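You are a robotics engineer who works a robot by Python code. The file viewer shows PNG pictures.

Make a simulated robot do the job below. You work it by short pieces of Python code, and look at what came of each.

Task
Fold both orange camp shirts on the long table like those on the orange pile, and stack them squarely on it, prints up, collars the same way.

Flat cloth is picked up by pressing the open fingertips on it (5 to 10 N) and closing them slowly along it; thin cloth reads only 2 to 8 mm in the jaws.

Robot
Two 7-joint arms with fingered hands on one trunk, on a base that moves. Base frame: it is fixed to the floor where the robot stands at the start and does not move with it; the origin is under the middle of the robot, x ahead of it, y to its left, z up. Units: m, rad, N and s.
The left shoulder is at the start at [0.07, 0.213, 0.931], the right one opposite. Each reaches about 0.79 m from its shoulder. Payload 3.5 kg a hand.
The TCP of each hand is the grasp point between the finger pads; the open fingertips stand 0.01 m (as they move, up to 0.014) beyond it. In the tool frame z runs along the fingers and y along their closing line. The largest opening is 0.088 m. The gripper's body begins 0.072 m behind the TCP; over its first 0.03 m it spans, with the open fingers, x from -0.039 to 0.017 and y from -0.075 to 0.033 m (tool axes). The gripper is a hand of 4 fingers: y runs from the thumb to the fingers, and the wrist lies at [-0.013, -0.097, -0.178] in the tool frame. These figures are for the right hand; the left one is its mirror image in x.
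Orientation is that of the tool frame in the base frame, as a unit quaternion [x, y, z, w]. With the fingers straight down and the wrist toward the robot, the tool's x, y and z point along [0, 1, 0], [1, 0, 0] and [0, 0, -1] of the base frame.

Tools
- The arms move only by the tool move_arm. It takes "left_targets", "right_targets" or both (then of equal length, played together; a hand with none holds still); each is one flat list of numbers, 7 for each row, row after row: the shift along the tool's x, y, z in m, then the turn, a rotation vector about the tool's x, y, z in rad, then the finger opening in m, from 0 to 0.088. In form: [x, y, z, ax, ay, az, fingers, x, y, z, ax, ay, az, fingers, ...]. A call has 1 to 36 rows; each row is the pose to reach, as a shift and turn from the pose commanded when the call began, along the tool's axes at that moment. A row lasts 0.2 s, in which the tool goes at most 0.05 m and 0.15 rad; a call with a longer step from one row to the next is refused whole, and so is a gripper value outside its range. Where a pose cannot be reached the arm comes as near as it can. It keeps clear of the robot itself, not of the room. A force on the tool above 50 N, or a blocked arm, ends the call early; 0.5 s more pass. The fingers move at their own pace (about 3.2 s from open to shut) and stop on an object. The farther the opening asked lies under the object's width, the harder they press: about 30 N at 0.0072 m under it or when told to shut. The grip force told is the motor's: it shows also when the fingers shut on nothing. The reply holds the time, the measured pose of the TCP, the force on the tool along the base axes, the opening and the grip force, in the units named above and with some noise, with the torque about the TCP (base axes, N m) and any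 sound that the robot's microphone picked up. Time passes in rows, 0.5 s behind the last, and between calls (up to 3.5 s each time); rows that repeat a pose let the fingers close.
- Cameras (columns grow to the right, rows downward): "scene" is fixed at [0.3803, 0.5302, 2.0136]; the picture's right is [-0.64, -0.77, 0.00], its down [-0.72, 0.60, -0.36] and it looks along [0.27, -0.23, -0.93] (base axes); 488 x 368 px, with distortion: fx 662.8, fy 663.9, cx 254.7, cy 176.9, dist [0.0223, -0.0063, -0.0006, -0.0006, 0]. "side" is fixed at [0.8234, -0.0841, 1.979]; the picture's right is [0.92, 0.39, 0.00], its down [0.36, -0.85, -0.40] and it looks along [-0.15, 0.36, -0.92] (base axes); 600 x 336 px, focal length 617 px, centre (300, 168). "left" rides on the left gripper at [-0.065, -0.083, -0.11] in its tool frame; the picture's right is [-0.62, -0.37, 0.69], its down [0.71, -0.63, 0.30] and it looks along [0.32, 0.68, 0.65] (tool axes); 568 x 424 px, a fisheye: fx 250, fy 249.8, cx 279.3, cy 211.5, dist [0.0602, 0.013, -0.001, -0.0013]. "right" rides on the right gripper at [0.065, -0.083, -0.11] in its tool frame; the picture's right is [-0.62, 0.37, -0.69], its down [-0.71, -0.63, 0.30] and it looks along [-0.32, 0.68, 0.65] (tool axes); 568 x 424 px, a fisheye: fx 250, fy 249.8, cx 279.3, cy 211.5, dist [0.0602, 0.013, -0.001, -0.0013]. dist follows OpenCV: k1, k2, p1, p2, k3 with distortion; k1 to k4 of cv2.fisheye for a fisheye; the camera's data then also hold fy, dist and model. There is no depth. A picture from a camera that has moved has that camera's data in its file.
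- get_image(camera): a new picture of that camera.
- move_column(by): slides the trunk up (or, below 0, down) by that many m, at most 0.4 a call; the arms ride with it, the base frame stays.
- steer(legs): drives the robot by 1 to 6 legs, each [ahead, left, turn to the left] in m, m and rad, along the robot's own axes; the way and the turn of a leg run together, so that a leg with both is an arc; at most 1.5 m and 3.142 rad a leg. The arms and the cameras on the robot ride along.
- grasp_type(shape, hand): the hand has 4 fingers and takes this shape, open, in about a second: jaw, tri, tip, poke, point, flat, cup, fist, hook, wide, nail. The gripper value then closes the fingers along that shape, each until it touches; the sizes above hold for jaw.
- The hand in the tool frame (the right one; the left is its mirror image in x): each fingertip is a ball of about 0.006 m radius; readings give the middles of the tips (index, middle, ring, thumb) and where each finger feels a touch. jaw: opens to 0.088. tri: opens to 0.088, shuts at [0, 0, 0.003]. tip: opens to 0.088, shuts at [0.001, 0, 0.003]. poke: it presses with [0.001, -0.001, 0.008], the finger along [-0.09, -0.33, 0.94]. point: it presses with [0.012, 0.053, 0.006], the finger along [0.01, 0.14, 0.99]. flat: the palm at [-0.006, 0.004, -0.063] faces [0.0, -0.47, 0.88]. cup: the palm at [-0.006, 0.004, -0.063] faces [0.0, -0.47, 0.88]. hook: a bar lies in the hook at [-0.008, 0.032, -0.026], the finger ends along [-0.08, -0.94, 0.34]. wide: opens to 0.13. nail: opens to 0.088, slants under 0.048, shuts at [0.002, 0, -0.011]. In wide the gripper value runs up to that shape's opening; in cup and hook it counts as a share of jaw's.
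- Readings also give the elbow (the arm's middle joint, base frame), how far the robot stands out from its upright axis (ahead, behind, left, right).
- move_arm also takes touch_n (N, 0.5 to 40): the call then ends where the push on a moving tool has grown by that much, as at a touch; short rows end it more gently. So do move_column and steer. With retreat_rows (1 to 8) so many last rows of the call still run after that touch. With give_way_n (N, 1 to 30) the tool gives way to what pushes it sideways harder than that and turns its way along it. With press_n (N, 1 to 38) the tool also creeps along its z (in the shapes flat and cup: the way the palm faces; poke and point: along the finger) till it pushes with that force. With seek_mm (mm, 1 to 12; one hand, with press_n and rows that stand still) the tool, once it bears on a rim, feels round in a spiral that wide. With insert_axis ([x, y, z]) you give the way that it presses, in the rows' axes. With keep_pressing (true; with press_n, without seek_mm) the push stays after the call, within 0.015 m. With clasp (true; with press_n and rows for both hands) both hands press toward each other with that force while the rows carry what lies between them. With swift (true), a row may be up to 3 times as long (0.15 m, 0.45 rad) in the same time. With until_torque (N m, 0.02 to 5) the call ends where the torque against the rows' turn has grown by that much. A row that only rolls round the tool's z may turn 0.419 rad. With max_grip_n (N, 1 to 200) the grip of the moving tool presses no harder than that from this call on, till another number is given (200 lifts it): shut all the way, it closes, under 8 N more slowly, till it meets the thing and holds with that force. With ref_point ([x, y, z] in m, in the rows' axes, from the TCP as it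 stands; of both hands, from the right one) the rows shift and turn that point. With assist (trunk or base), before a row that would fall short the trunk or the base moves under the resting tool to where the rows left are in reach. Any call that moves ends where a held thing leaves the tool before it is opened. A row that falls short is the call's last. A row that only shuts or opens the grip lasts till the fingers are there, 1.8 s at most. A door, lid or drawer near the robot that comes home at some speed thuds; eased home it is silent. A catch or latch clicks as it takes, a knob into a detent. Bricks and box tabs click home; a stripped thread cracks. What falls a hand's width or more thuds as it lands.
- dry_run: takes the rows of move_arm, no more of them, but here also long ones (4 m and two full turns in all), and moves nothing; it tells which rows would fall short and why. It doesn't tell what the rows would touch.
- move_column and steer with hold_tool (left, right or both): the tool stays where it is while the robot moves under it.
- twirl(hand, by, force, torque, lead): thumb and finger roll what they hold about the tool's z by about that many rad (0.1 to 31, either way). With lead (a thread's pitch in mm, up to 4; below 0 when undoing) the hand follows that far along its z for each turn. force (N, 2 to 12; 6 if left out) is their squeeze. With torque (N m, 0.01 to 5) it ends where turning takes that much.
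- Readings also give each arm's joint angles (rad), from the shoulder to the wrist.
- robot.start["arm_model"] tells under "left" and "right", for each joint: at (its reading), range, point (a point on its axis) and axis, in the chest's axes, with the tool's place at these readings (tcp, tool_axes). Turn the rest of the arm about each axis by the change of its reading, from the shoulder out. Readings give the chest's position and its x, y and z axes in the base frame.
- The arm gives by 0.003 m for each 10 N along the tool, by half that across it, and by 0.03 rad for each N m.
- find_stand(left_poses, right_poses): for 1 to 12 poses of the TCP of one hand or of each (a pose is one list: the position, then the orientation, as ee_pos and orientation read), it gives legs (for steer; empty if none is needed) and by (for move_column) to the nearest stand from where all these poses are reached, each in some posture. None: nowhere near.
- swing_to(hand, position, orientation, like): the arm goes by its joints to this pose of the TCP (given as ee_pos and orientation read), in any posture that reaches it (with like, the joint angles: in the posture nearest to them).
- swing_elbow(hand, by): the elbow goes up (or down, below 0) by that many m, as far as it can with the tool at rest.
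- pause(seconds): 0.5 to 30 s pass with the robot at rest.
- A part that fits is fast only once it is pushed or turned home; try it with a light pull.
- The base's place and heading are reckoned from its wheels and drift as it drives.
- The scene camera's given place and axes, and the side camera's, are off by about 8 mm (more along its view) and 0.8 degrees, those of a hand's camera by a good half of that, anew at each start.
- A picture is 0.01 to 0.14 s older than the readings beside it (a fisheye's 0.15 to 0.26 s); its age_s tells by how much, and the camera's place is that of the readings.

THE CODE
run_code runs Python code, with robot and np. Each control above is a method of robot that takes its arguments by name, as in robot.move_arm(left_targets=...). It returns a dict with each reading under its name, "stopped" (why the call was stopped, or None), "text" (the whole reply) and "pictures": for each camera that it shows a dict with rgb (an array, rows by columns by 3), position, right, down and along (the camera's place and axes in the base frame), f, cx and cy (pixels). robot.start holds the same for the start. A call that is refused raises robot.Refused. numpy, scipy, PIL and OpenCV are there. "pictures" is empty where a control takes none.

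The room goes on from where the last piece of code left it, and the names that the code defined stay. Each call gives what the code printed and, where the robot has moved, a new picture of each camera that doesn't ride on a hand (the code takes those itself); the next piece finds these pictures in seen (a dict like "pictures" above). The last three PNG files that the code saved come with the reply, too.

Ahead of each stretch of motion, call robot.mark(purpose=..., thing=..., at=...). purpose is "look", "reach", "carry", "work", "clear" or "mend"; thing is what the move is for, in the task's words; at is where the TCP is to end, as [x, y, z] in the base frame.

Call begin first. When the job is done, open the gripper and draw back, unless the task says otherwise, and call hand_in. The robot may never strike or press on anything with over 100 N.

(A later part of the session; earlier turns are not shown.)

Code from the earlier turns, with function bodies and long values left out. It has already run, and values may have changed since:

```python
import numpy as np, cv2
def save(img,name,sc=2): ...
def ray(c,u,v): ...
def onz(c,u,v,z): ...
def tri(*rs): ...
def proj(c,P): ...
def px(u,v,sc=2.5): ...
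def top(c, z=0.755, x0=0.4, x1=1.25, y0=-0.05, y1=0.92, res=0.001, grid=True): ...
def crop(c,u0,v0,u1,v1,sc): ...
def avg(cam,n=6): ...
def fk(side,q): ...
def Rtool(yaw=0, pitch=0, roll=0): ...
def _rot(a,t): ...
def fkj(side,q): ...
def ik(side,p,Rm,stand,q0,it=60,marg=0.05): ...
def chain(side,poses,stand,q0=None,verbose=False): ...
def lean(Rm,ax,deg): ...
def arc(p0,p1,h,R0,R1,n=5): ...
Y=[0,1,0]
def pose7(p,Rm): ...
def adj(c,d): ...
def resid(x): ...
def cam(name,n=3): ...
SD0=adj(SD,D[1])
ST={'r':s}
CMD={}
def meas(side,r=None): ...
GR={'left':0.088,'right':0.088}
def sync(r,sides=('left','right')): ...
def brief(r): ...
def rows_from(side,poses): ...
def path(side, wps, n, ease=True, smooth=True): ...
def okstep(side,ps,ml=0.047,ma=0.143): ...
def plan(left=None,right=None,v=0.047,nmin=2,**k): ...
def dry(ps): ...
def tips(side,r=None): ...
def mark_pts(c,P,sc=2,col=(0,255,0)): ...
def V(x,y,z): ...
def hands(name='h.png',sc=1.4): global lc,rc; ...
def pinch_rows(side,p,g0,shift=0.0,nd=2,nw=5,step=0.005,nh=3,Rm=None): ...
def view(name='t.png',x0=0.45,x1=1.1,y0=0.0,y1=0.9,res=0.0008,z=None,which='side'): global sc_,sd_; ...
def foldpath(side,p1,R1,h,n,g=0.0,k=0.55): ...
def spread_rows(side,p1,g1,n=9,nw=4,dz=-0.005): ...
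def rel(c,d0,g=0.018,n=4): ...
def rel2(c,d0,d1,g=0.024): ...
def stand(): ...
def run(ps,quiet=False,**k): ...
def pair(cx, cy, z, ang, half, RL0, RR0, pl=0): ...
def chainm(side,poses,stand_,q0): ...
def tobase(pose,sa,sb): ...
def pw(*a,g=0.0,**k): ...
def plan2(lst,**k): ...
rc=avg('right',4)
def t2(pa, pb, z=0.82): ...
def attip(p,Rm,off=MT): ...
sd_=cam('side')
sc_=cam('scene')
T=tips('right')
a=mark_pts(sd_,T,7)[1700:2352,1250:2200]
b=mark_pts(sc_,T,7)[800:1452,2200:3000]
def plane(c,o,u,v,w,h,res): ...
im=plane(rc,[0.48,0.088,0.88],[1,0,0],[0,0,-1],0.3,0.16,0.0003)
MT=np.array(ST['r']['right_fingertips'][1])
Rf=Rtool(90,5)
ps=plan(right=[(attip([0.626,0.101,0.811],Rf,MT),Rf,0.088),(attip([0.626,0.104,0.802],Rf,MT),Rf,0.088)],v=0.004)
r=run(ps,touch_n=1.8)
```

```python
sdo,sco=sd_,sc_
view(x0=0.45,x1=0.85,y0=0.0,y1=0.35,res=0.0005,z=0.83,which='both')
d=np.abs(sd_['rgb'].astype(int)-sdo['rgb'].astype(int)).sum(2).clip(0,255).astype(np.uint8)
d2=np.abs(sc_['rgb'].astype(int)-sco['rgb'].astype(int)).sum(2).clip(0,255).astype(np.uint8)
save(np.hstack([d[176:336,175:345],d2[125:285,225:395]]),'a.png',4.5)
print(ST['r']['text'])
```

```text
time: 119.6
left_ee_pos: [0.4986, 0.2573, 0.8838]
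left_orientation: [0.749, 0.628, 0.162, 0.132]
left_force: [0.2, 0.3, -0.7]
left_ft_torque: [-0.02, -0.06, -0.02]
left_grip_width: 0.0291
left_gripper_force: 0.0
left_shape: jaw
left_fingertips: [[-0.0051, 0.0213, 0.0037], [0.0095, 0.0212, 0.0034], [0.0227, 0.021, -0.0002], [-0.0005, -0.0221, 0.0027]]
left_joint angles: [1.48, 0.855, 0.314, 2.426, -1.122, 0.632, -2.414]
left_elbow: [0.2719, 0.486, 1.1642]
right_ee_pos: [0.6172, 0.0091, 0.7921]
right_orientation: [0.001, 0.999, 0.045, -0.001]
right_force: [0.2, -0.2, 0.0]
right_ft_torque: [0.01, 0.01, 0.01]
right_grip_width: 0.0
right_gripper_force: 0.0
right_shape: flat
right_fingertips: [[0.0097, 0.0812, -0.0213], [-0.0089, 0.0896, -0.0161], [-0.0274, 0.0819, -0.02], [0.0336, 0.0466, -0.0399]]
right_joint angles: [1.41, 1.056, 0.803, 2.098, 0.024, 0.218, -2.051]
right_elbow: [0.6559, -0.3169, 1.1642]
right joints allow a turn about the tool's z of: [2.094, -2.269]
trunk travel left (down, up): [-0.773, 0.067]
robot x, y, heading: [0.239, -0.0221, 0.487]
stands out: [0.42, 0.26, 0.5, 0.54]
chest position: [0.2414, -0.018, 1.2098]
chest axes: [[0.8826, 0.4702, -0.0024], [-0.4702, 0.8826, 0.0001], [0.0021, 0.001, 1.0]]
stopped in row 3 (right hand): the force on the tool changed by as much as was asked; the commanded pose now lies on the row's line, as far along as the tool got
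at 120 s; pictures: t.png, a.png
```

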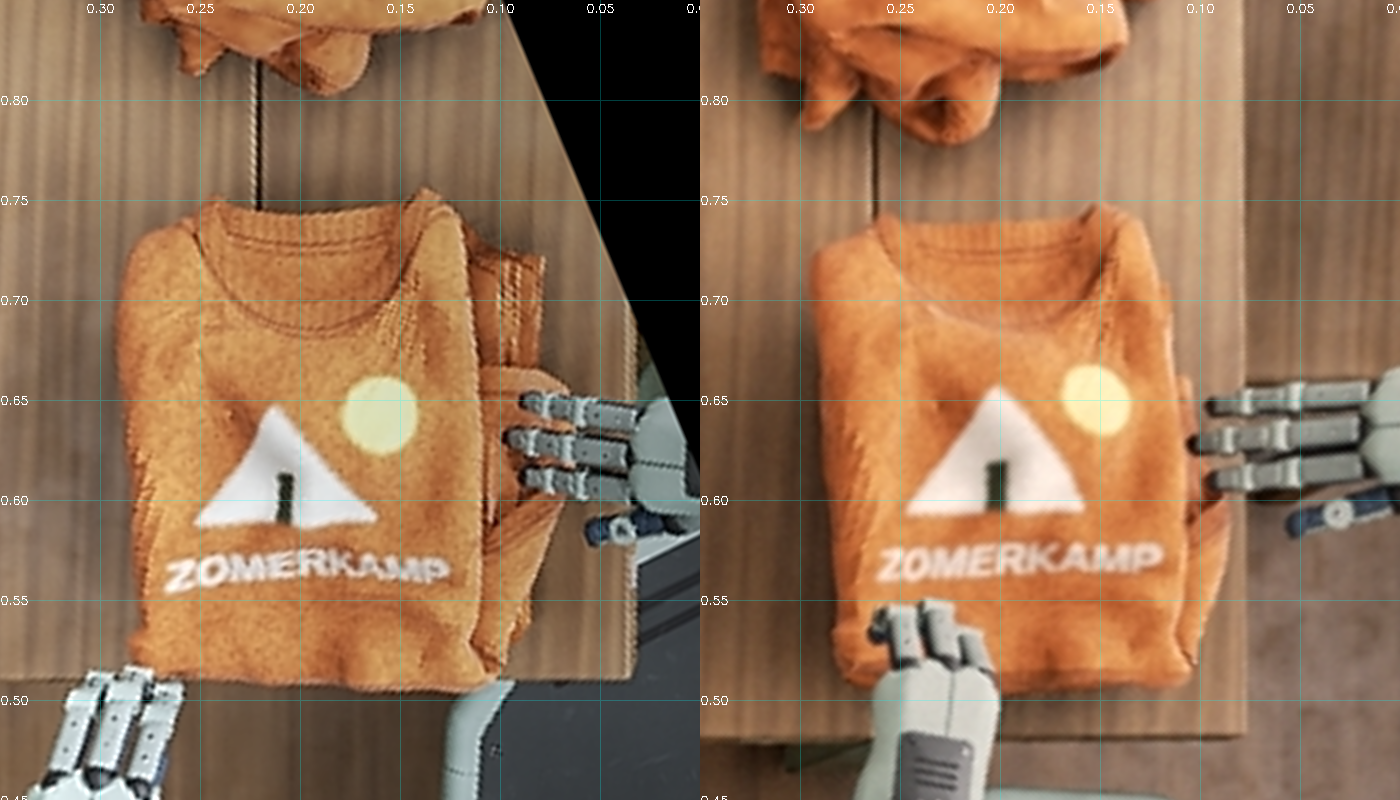

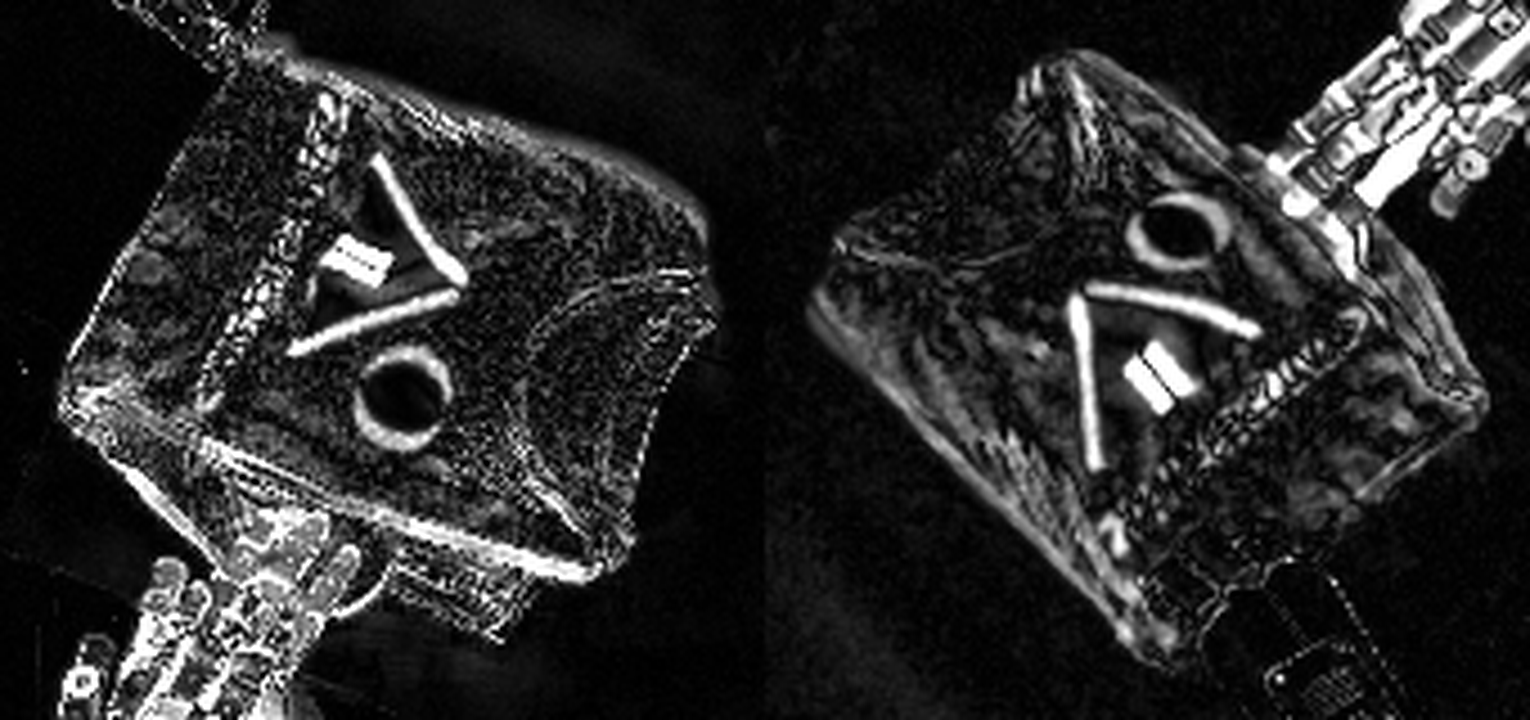

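```python
sd_=cam('side',8)
save(np.hstack([crop(SD0,255,280,315,330,10),crop(sdo,255,280,315,330,10),crop(sd_,255,280,315,330,10)]),'a.png',1)
```

```text
at 120 s; pictures: a.png
```

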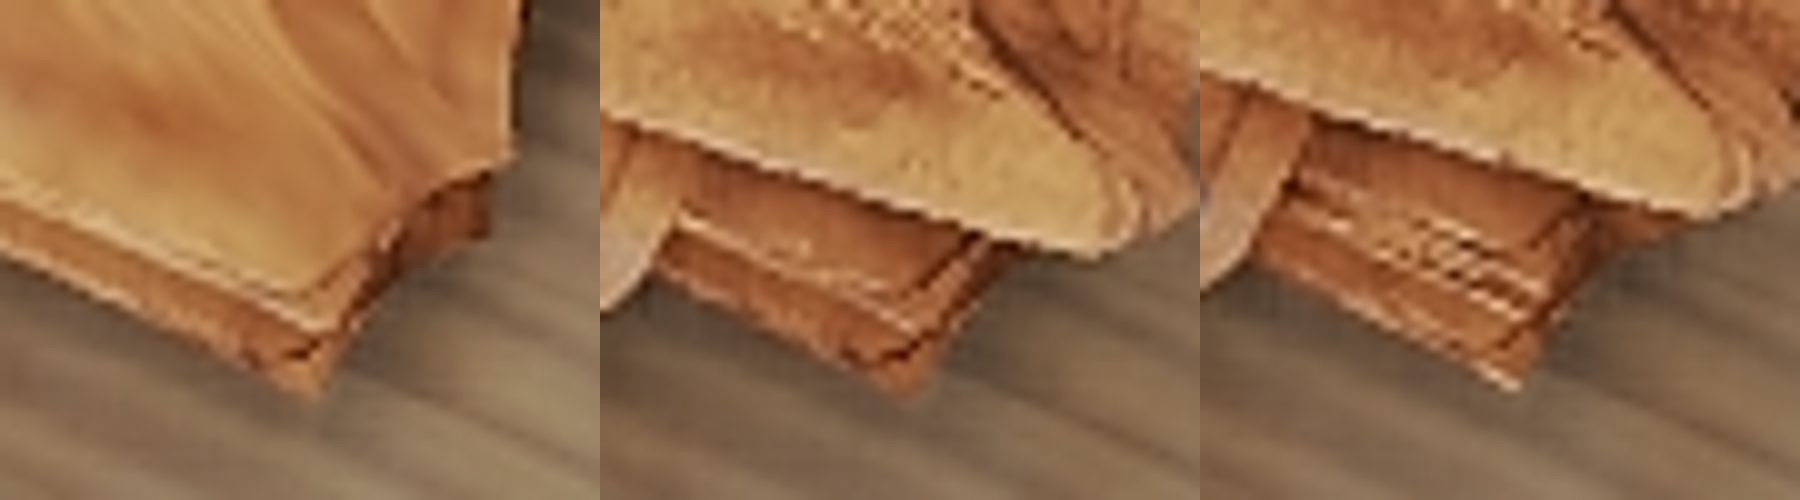

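```python
robot.mark(purpose='mend',thing='hold the pile while the corner is tucked in',at=[0.56,0.24,0.80])
r=robot.grasp_type(shape='flat',hand='left');ST['r']=r;GR['left']=0.088;CMD['left']=meas('left')
ML=np.array([0.0092,0.089,-0.016]);Rl=Rtool(-5,17)
ps=plan(left=[(attip([0.63,0.25,0.90],Rl,ML),Rl,0.088),(attip([0.655,0.248,0.858],Rl,ML),Rl,0.088)],v=0.025)
r=dry(ps)
if 'every row' in r['text']:
    r=run(ps,quiet=True)
    r=run({'left':[(CMD['left'][0],CMD['left'][1],0.088)]*10},press_n=6,keep_pressing=True)
    print(tips('left').round(4));hands();view(x0=0.45,x1=0.85,y0=0.0,y1=0.35,res=0.0005,z=0.83,which='both')
```

```text
5 rows; dry: every row is in reach
left fingertips at the last pose, as now bent (base frame): [[0.641, 0.231, 0.854], [0.652, 0.249, 0.851], [0.647, 0.268, 0.856], [0.603, 0.205, 0.866]]
t 125.2 stopped: None
  left [0.5704, 0.2476, 0.7924] F [0.4, -0.1, 1.0] w 0.0 gf 0.0 q [1.45, 0.49, 0.41, 1.99, -0.76, 0.8, -1.67]
  right [0.6173, 0.0086, 0.7921] F [0.0, 0.0, 0.1] w 0.0 gf 0.1 q [1.41, 1.06, 0.8, 2.1, 0.03, 0.22, -2.05]
[[0.6379 0.2326 0.8306]
 [0.6516 0.2502 0.8352]
 [0.6454 0.2689 0.8356]
 [0.6016 0.2109 0.8451]]
at 126 s; pictures: scene, side, h.png, t.png
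```

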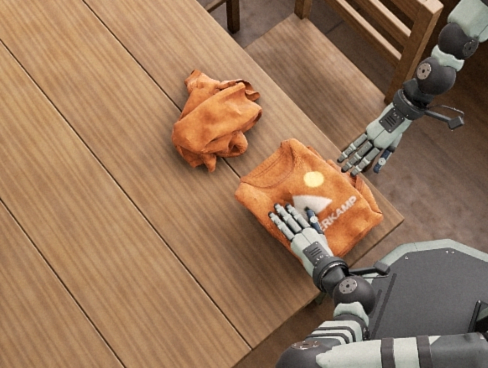

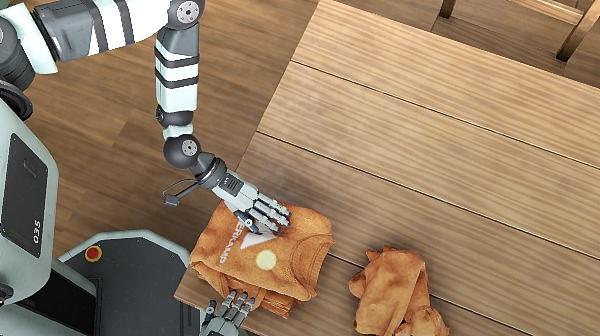

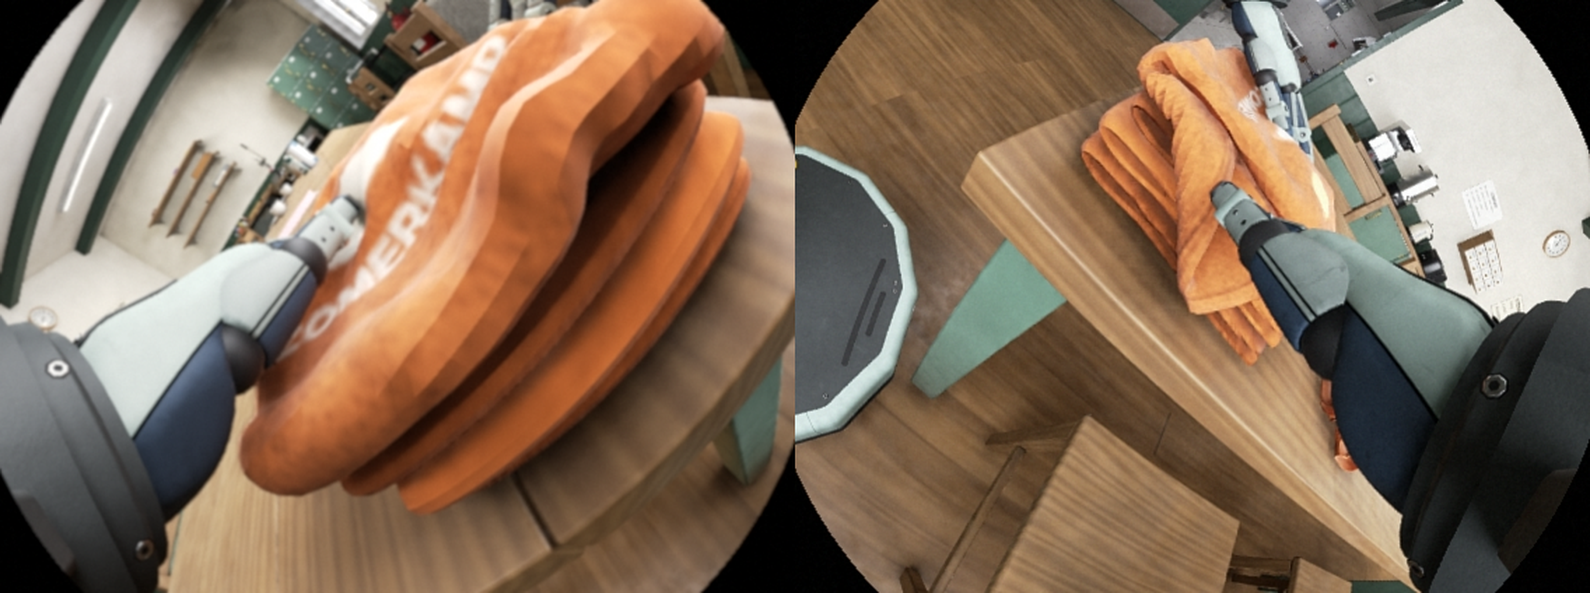

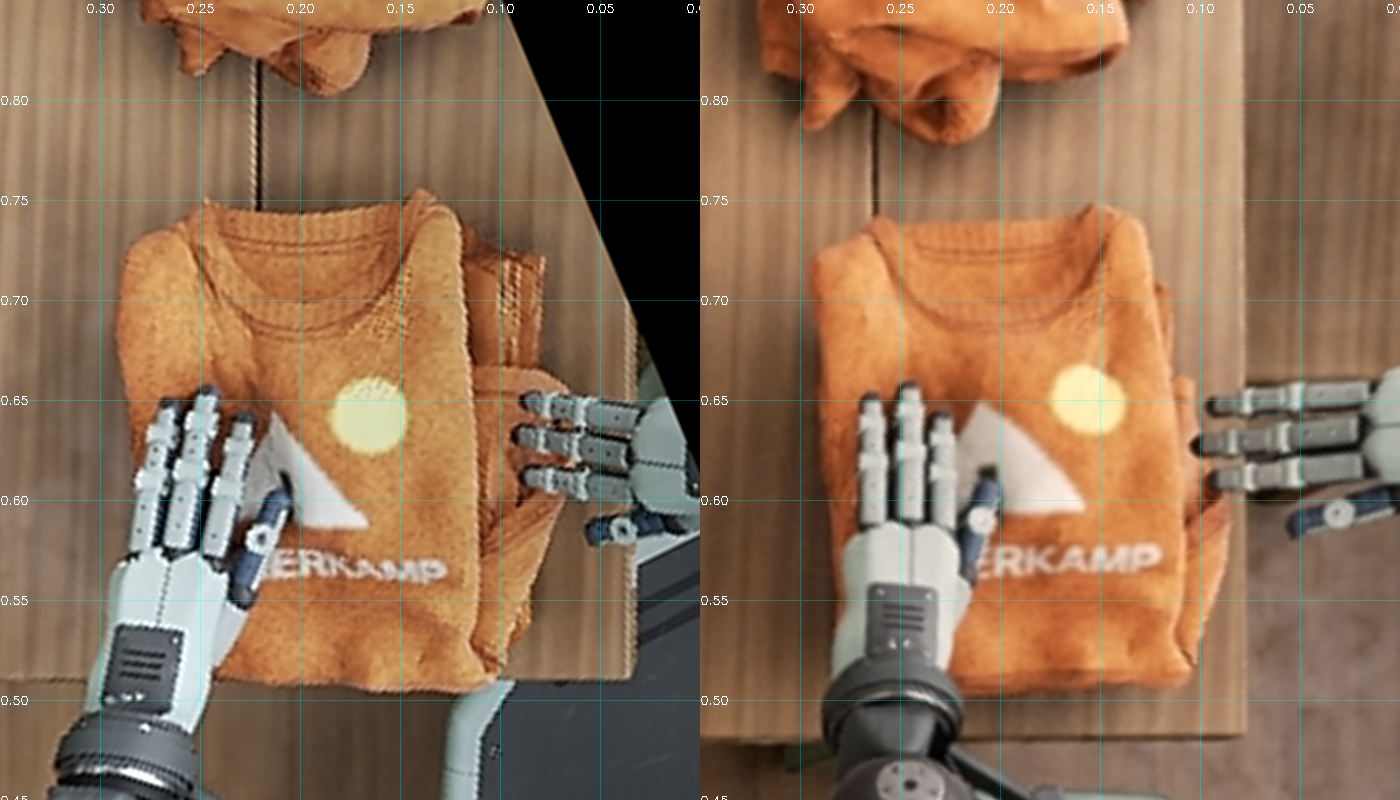

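```python
r=run({'left':[(CMD['left'][0],CMD['left'][1],0.088)]*10},press_n=6,keep_pressing=True)
print(tips('left').round(4),tips('right').round(4));hands();view(x0=0.45,x1=0.85,y0=0.0,y1=0.35,res=0.0005,z=0.83,which='both')
```

```text
t 129.4 stopped: None
  left [0.5688, 0.2481, 0.7808] F [1.5, 0.1, 6.2] w 0.0806 gf 0.1 q [1.41, 0.48, 0.4, 1.95, -0.82, 0.78, -1.7]
  right [0.6171, 0.0085, 0.792] F [0.0, 0.0, 0.1] w 0.0 gf 0.1 q [1.41, 1.06, 0.8, 2.1, 0.03, 0.22, -2.05]
[[0.6382 0.2329 0.8259]
 [0.6493 0.2507 0.8248]
 [0.6426 0.2695 0.8262]
 [0.5993 0.2113 0.8338]] [[0.6077 0.0875 0.8204]
 [0.6267 0.0944 0.8124]
 [0.6448 0.0883 0.819 ]
 [0.5838 0.0515 0.836 ]]
at 129 s; pictures: scene, side, h.png, t.png
```

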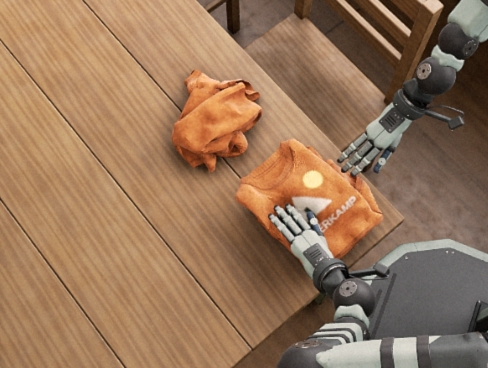

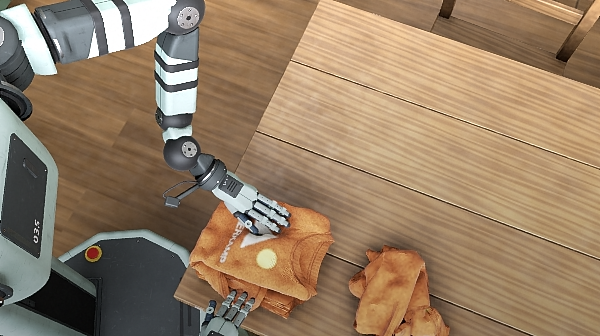

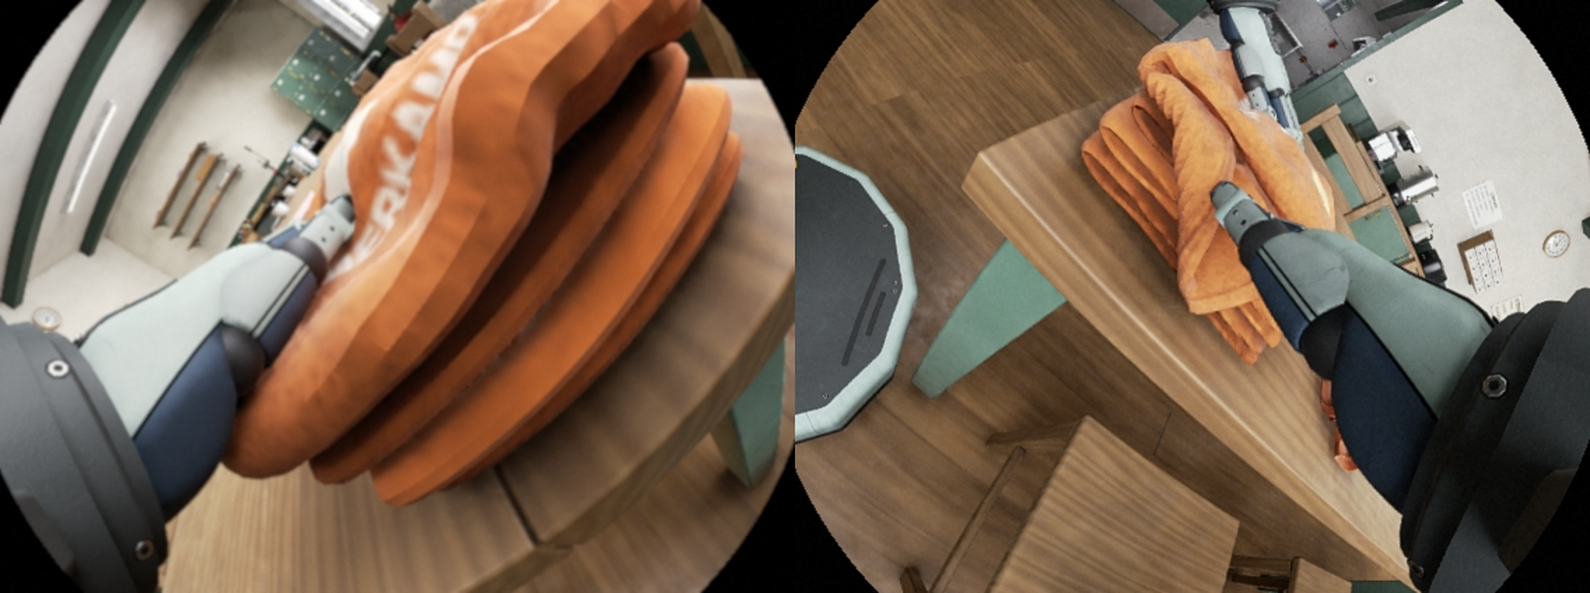

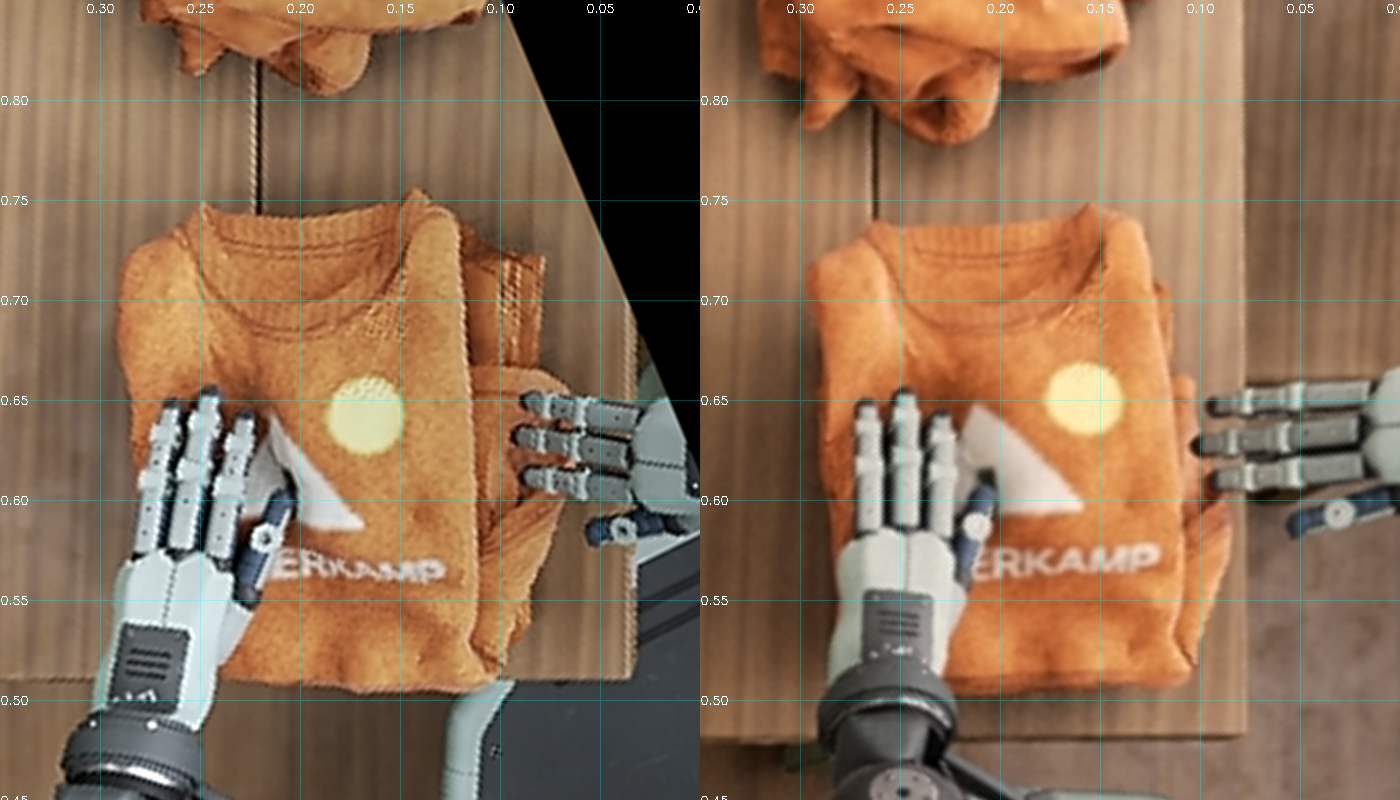

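```python
MT=np.array([-0.009,0.0885,-0.015]);Rf=Rtool(90,8)
robot.mark(purpose='mend',thing='tuck the flap in under the top half',at=attip([0.635,0.155,0.82],Rf,MT).tolist())
ps=plan(right=[(attip([0.628,0.097,0.824],Rf,MT),Rf,0.088),(attip([0.628,0.108,0.823],Rf,MT),Rf,0.088)],v=0.01)
r=run(ps,quiet=True);print(r['right_force'],tips('right').round(4))
c=CMD['right']
rows=[(c[0],c[1],0.088)]*4+[(c[0]+np.array([0.004,0.024,0])*(i+1)/4,c[1],0.088) for i in range(4)]
r=run({'right':rows},press_n=2.0);print(tips('right').round(4));hands();view(x0=0.45,x1=0.85,y0=0.0,y1=0.35,res=0.0005,z=0.83,which='both')
```

```text
[0.0, -0.1, 0.2] [[0.6094 0.0992 0.8279]
 [0.6281 0.1071 0.8225]
 [0.6465 0.1    0.8267]
 [0.5854 0.0625 0.8415]]
t 132.9 stopped: None
  left [0.5685, 0.2496, 0.7812] F [0.0, 1.5, 5.5] w 0.0 gf 0.0 q [1.41, 0.48, 0.4, 1.95, -0.82, 0.79, -1.7]
  right [0.6228, 0.0447, 0.7906] F [-0.1, -0.5, 0.6] w 0.0 gf 0.0 q [1.38, 0.95, 0.83, 2.03, -0.03, 0.22, -2.0]
[[0.614  0.1231 0.8227]
 [0.6325 0.1311 0.8237]
 [0.6504 0.1231 0.8215]
 [0.5893 0.0855 0.8365]]
at 133 s; pictures: scene, side, h.png, t.png
```

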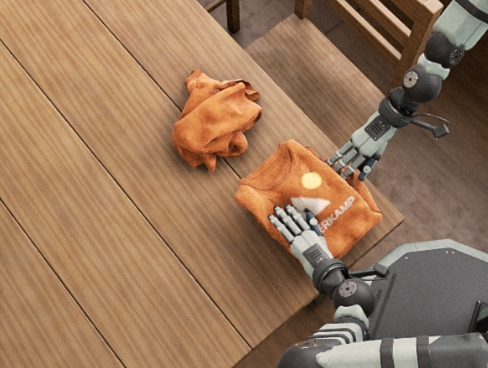

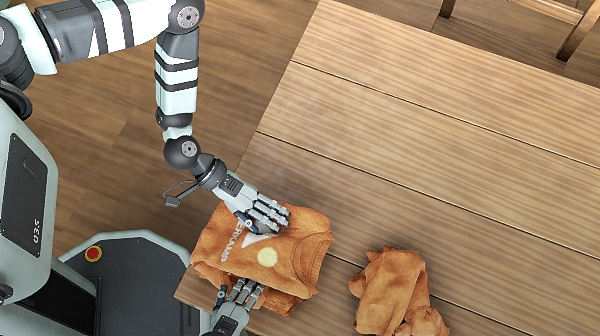

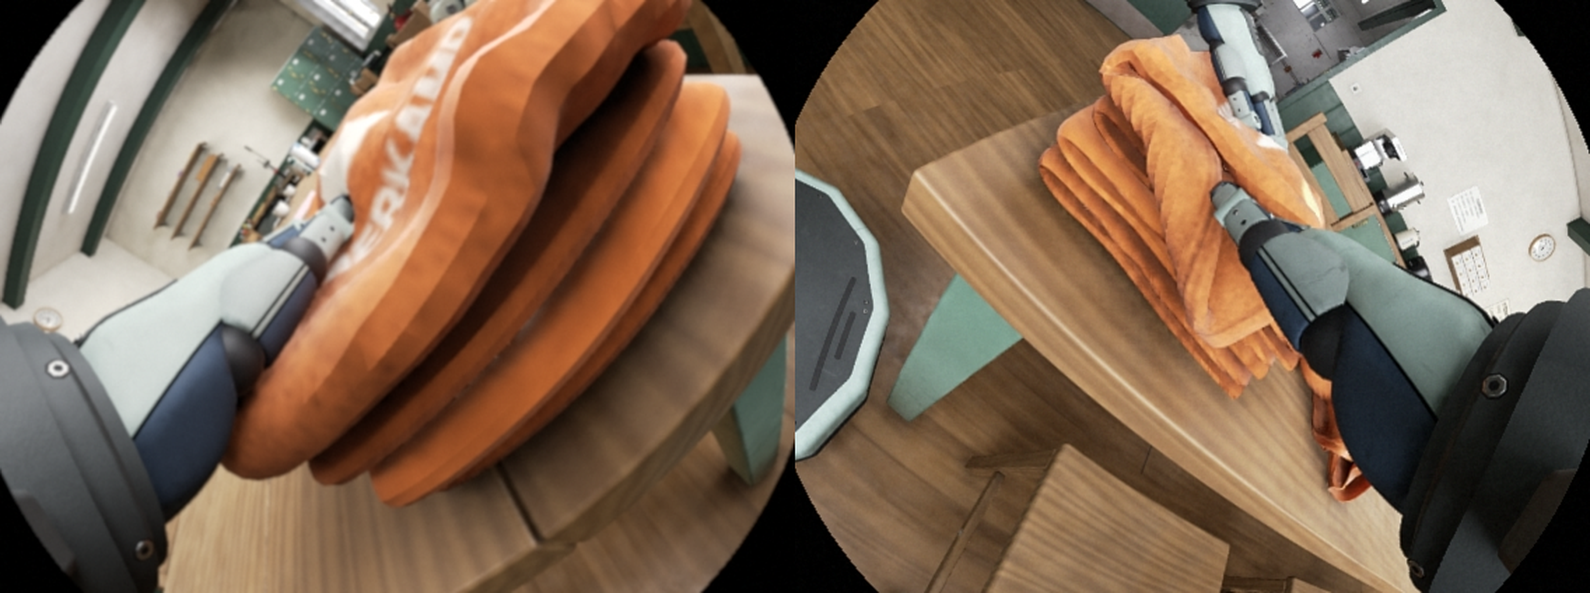

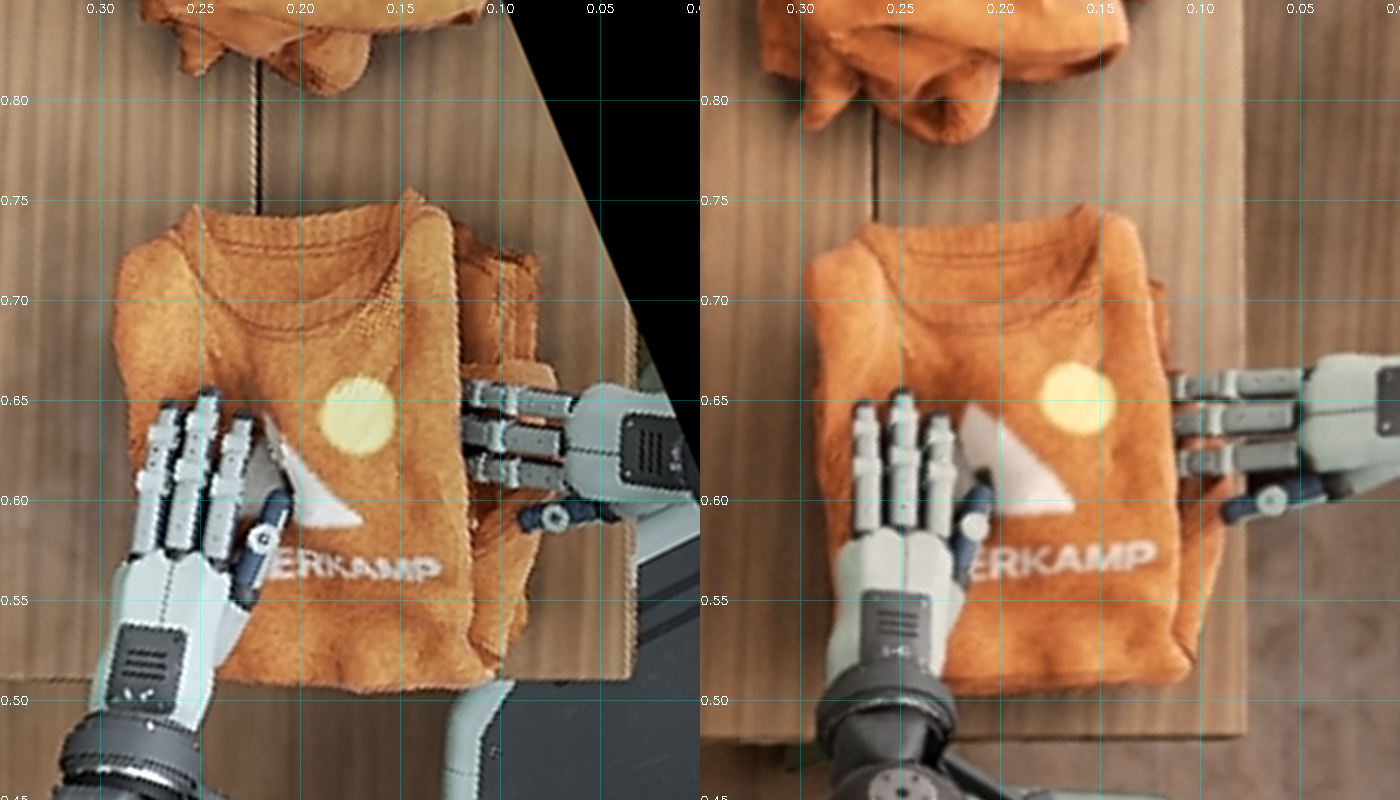

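```python
c=CMD['right']
rows=[(c[0]+[0,0,-0.002],c[1],0.088)]*5+[(c[0]+np.array([0.005,0.026,0])*(i+1)/5+[0,0,-0.002],c[1],0.088) for i in range(5)]
r=run({'right':rows},press_n=3.0);print(tips('right').round(4));hands();view(x0=0.45,x1=0.85,y0=0.0,y1=0.35,res=0.0005,z=0.83,which='both')
```

```text
t 135.9 stopped: None
  left [0.5689, 0.2492, 0.7816] F [0.6, 1.6, 5.5] w 0.0 gf 0.1 q [1.41, 0.48, 0.4, 1.95, -0.82, 0.79, -1.7]
  right [0.6272, 0.0684, 0.7884] F [-0.9, -3.5, 6.4] w 0.0 gf 0.2 q [1.36, 0.88, 0.86, 1.98, -0.04, 0.22, -1.96]
[[0.6183 0.1462 0.8219]
 [0.6348 0.1543 0.8191]
 [0.6547 0.1462 0.8208]
 [0.5936 0.1084 0.8349]]
at 137 s; pictures: scene, side, h.png, t.png
```

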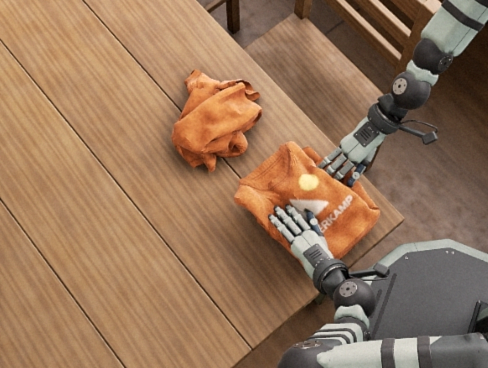

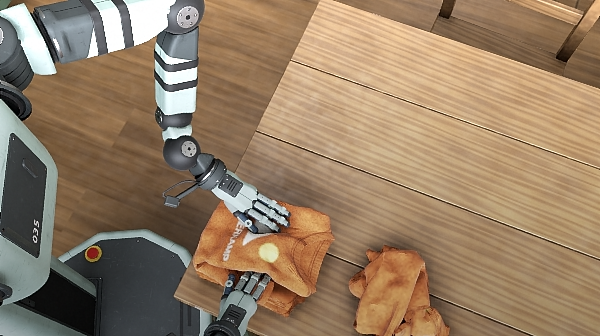

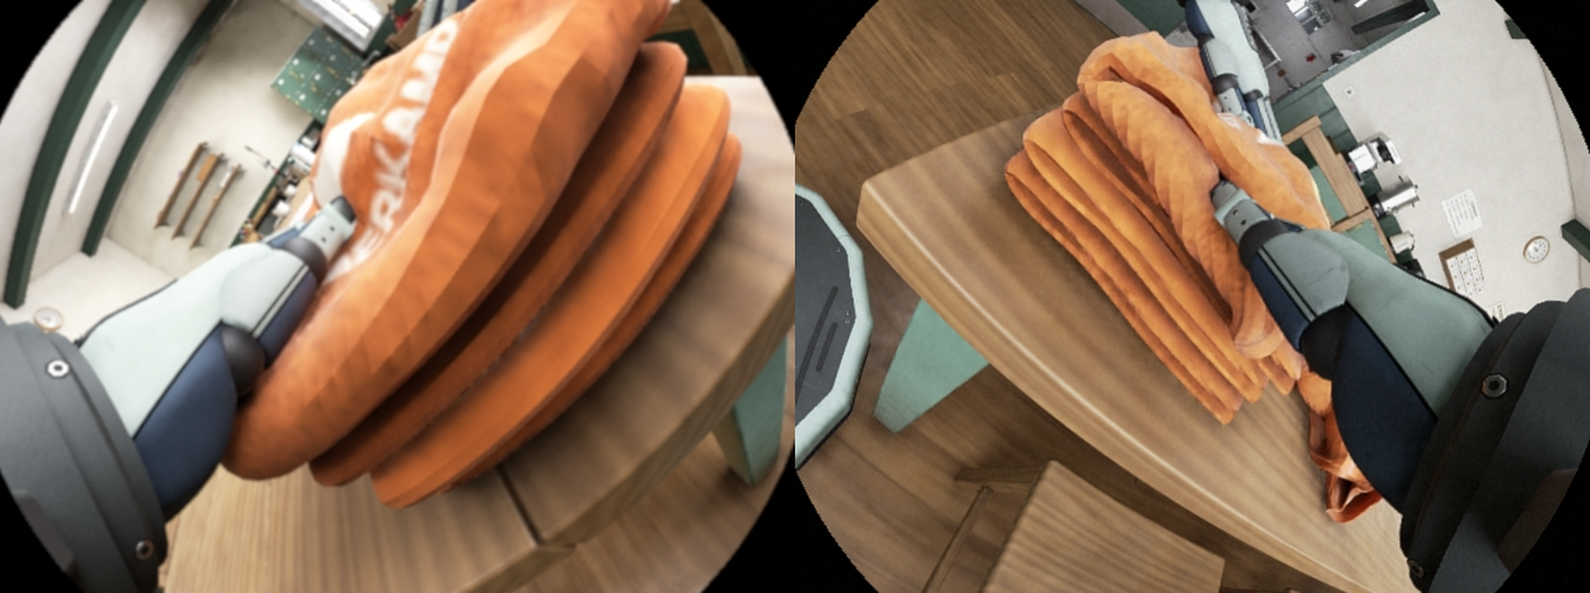

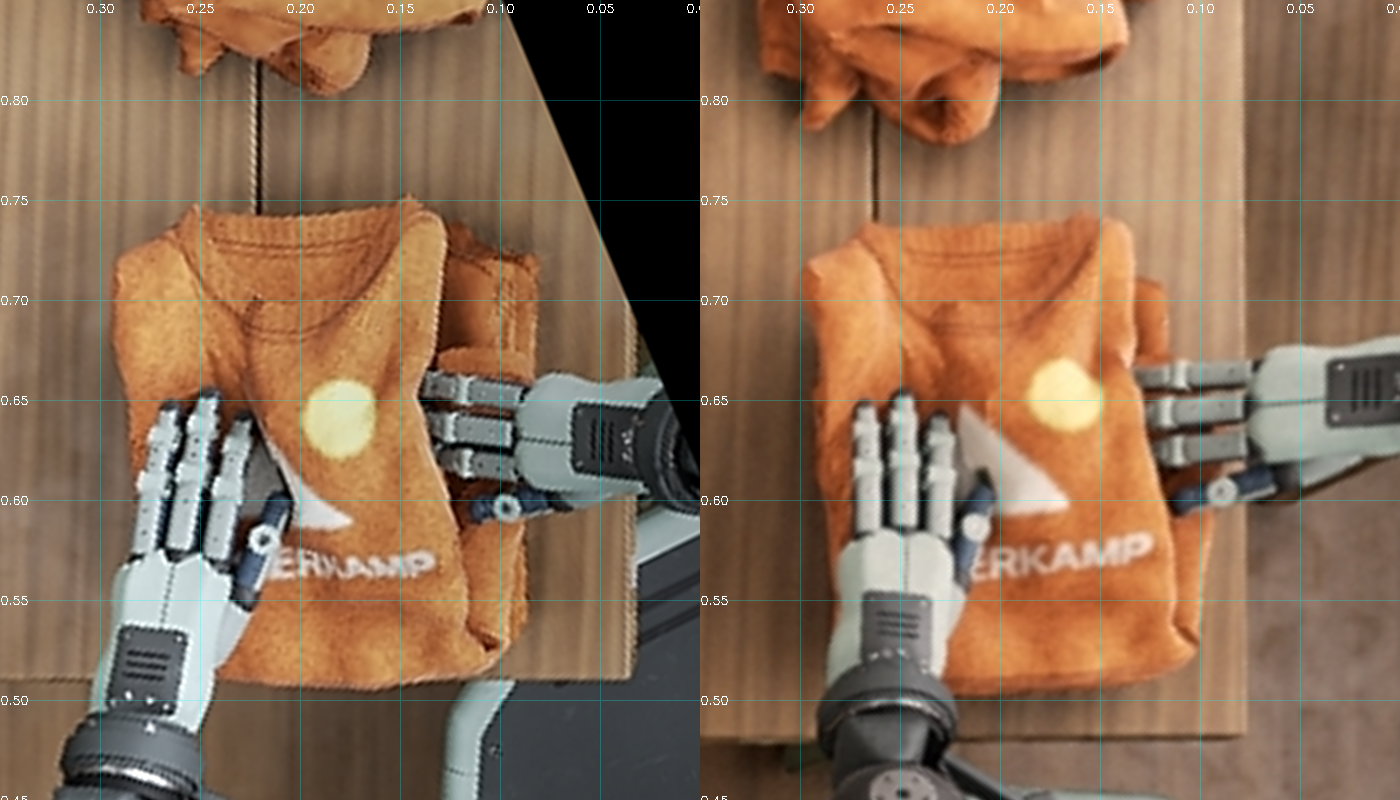

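```python
c=CMD['right']
rows=[(c[0]+[0,0,0.006],c[1],0.088),(c[0]+[0,0,0.013],c[1],0.088),(c[0]+[0,-0.008,0.019],c[1],0.088)]+[(c[0]+[0,-0.008-0.014*(i+1),0.020+0.001*i],c[1],0.088) for i in range(5)]
r=run({'right':rows});print(tips('right').round(4));hands();view(x0=0.45,x1=0.85,y0=0.0,y1=0.35,res=0.0005,z=0.83,which='both')
```

```text
t 140.2 stopped: None
  left [0.5687, 0.2493, 0.7811] F [0.5, 1.0, 6.5] w 0.0806 gf 0.0 q [1.41, 0.48, 0.4, 1.95, -0.82, 0.79, -1.7]
  right [0.6272, -0.0085, 0.8102] F [0.1, 0.0, 0.2] w 0.0 gf 0.1 q [1.49, 1.16, 0.74, 2.12, 0.01, 0.13, -2.09]
[[0.6174 0.0684 0.8425]
 [0.637  0.0774 0.8383]
 [0.6549 0.0698 0.8413]
 [0.5938 0.0323 0.8561]]
at 140 s; pictures: scene, side, h.png, t.png
```

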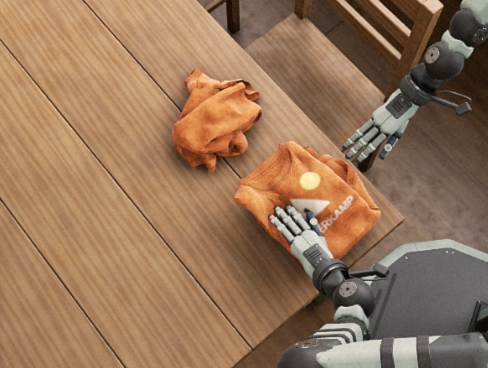

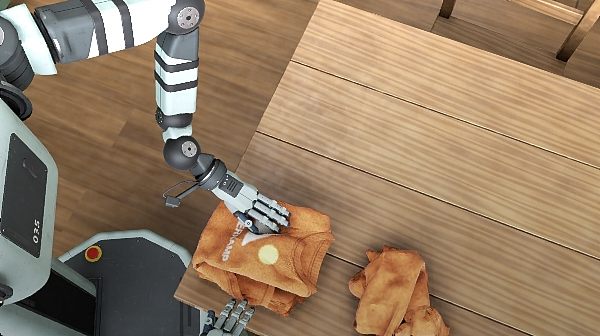

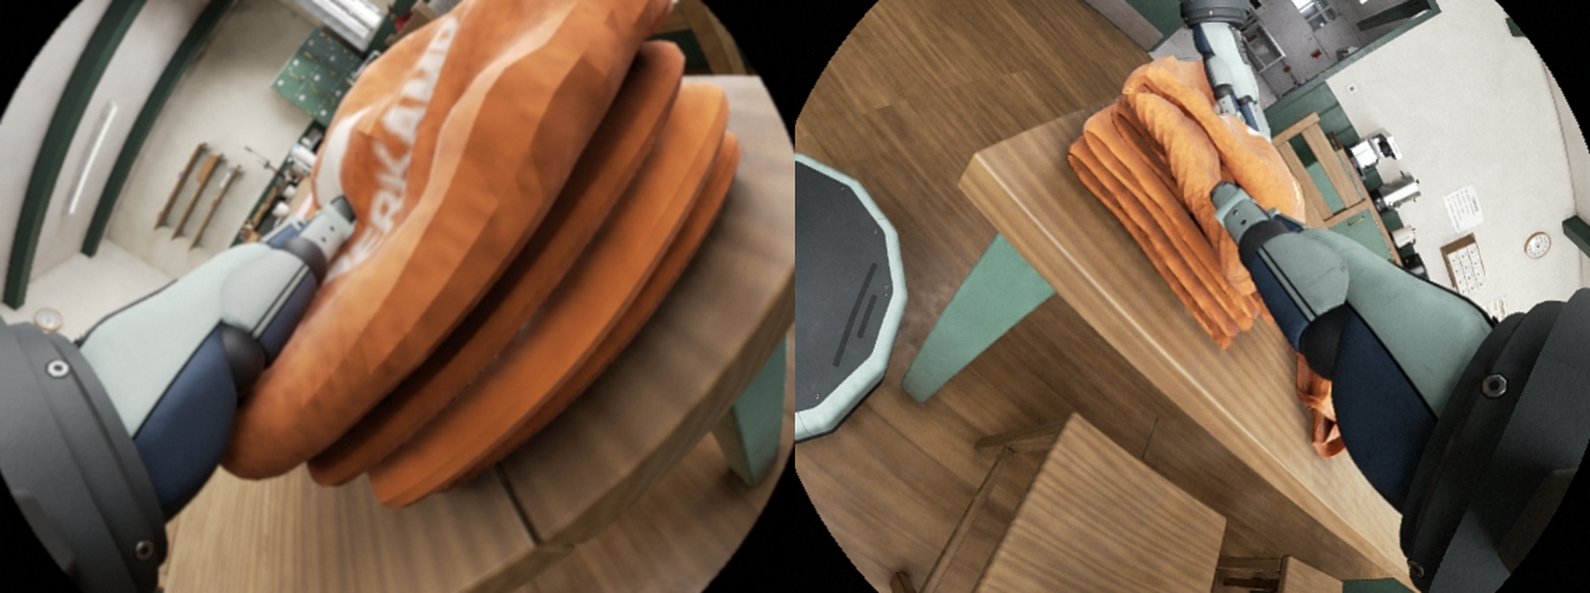

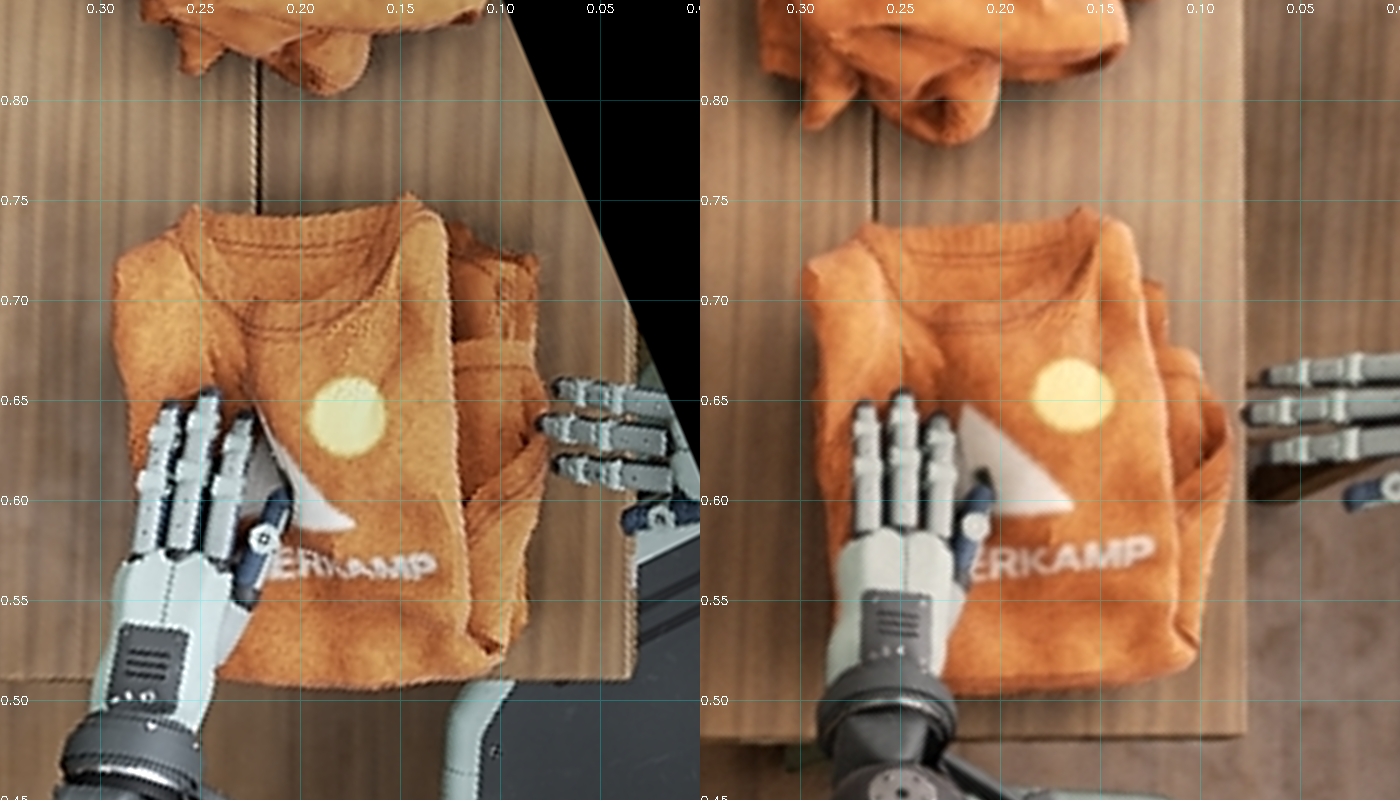

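```python
Rf=Rtool(90,6);MT=np.array([-0.009,0.0885,-0.015])
ps=plan(right=[(attip([0.633,0.098,0.832],Rf,MT),Rf,0.088),(attip([0.633,0.106,0.819],Rf,MT),Rf,0.088)],v=0.012)
r=run(ps,quiet=True);c=CMD['right']
rows=[(c[0],c[1],0.088)]*5+[(c[0]+np.array([0.003,0.032,0])*(i+1)/6,c[1],0.088) for i in range(6)]
r=run({'right':rows},press_n=3.0);print(tips('right').round(4))
c=CMD['right']
rows=[(c[0]+[0,0,0.007],c[1],0.088),(c[0]+[0,0,0.016],c[1],0.088),(c[0]+[0,-0.008,0.024],c[1],0.088),(c[0]+[0,-0.024,0.028],c[1],0.088),(c[0]+[0,-0.042,0.033],c[1],0.088),(c[0]+[0,-0.048,0.05],c[1],0.088)]
r=run({'right':rows});hands();view(x0=0.45,x1=0.85,y0=0.0,y1=0.35,res=0.0005,z=0.83,which='both')
```

```text
t 144.1 stopped: None
  left [0.5685, 0.2493, 0.781] F [0.8, 1.5, 6.3] w 0.0806 gf 0.0 q [1.41, 0.48, 0.4, 1.95, -0.82, 0.79, -1.7]
  right [0.6277, 0.0497, 0.7898] F [-0.6, -3.3, 6.6] w 0.0 gf 0.1 q [1.4, 0.92, 0.83, 2.01, -0.01, 0.22, -1.97]
[[0.6177 0.1271 0.8208]
 [0.6368 0.1359 0.8184]
 [0.6552 0.1285 0.8197]
 [0.5941 0.0912 0.835 ]]
t 146.0 stopped: None
  left [0.5687, 0.2491, 0.7808] F [-0.4, 0.8, 6.5] w 0.0806 gf 0.1 q [1.41, 0.48, 0.4, 1.95, -0.82, 0.79, -1.7]
  right [0.6271, 0.0009, 0.8371] F [-0.1, 0.0, 0.1] w 0.0806 gf 0.0 q [1.6, 1.16, 0.76, 2.2, 0.14, 0.18, -2.0]
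at 146 s; pictures: scene, side, h.png, t.png
```

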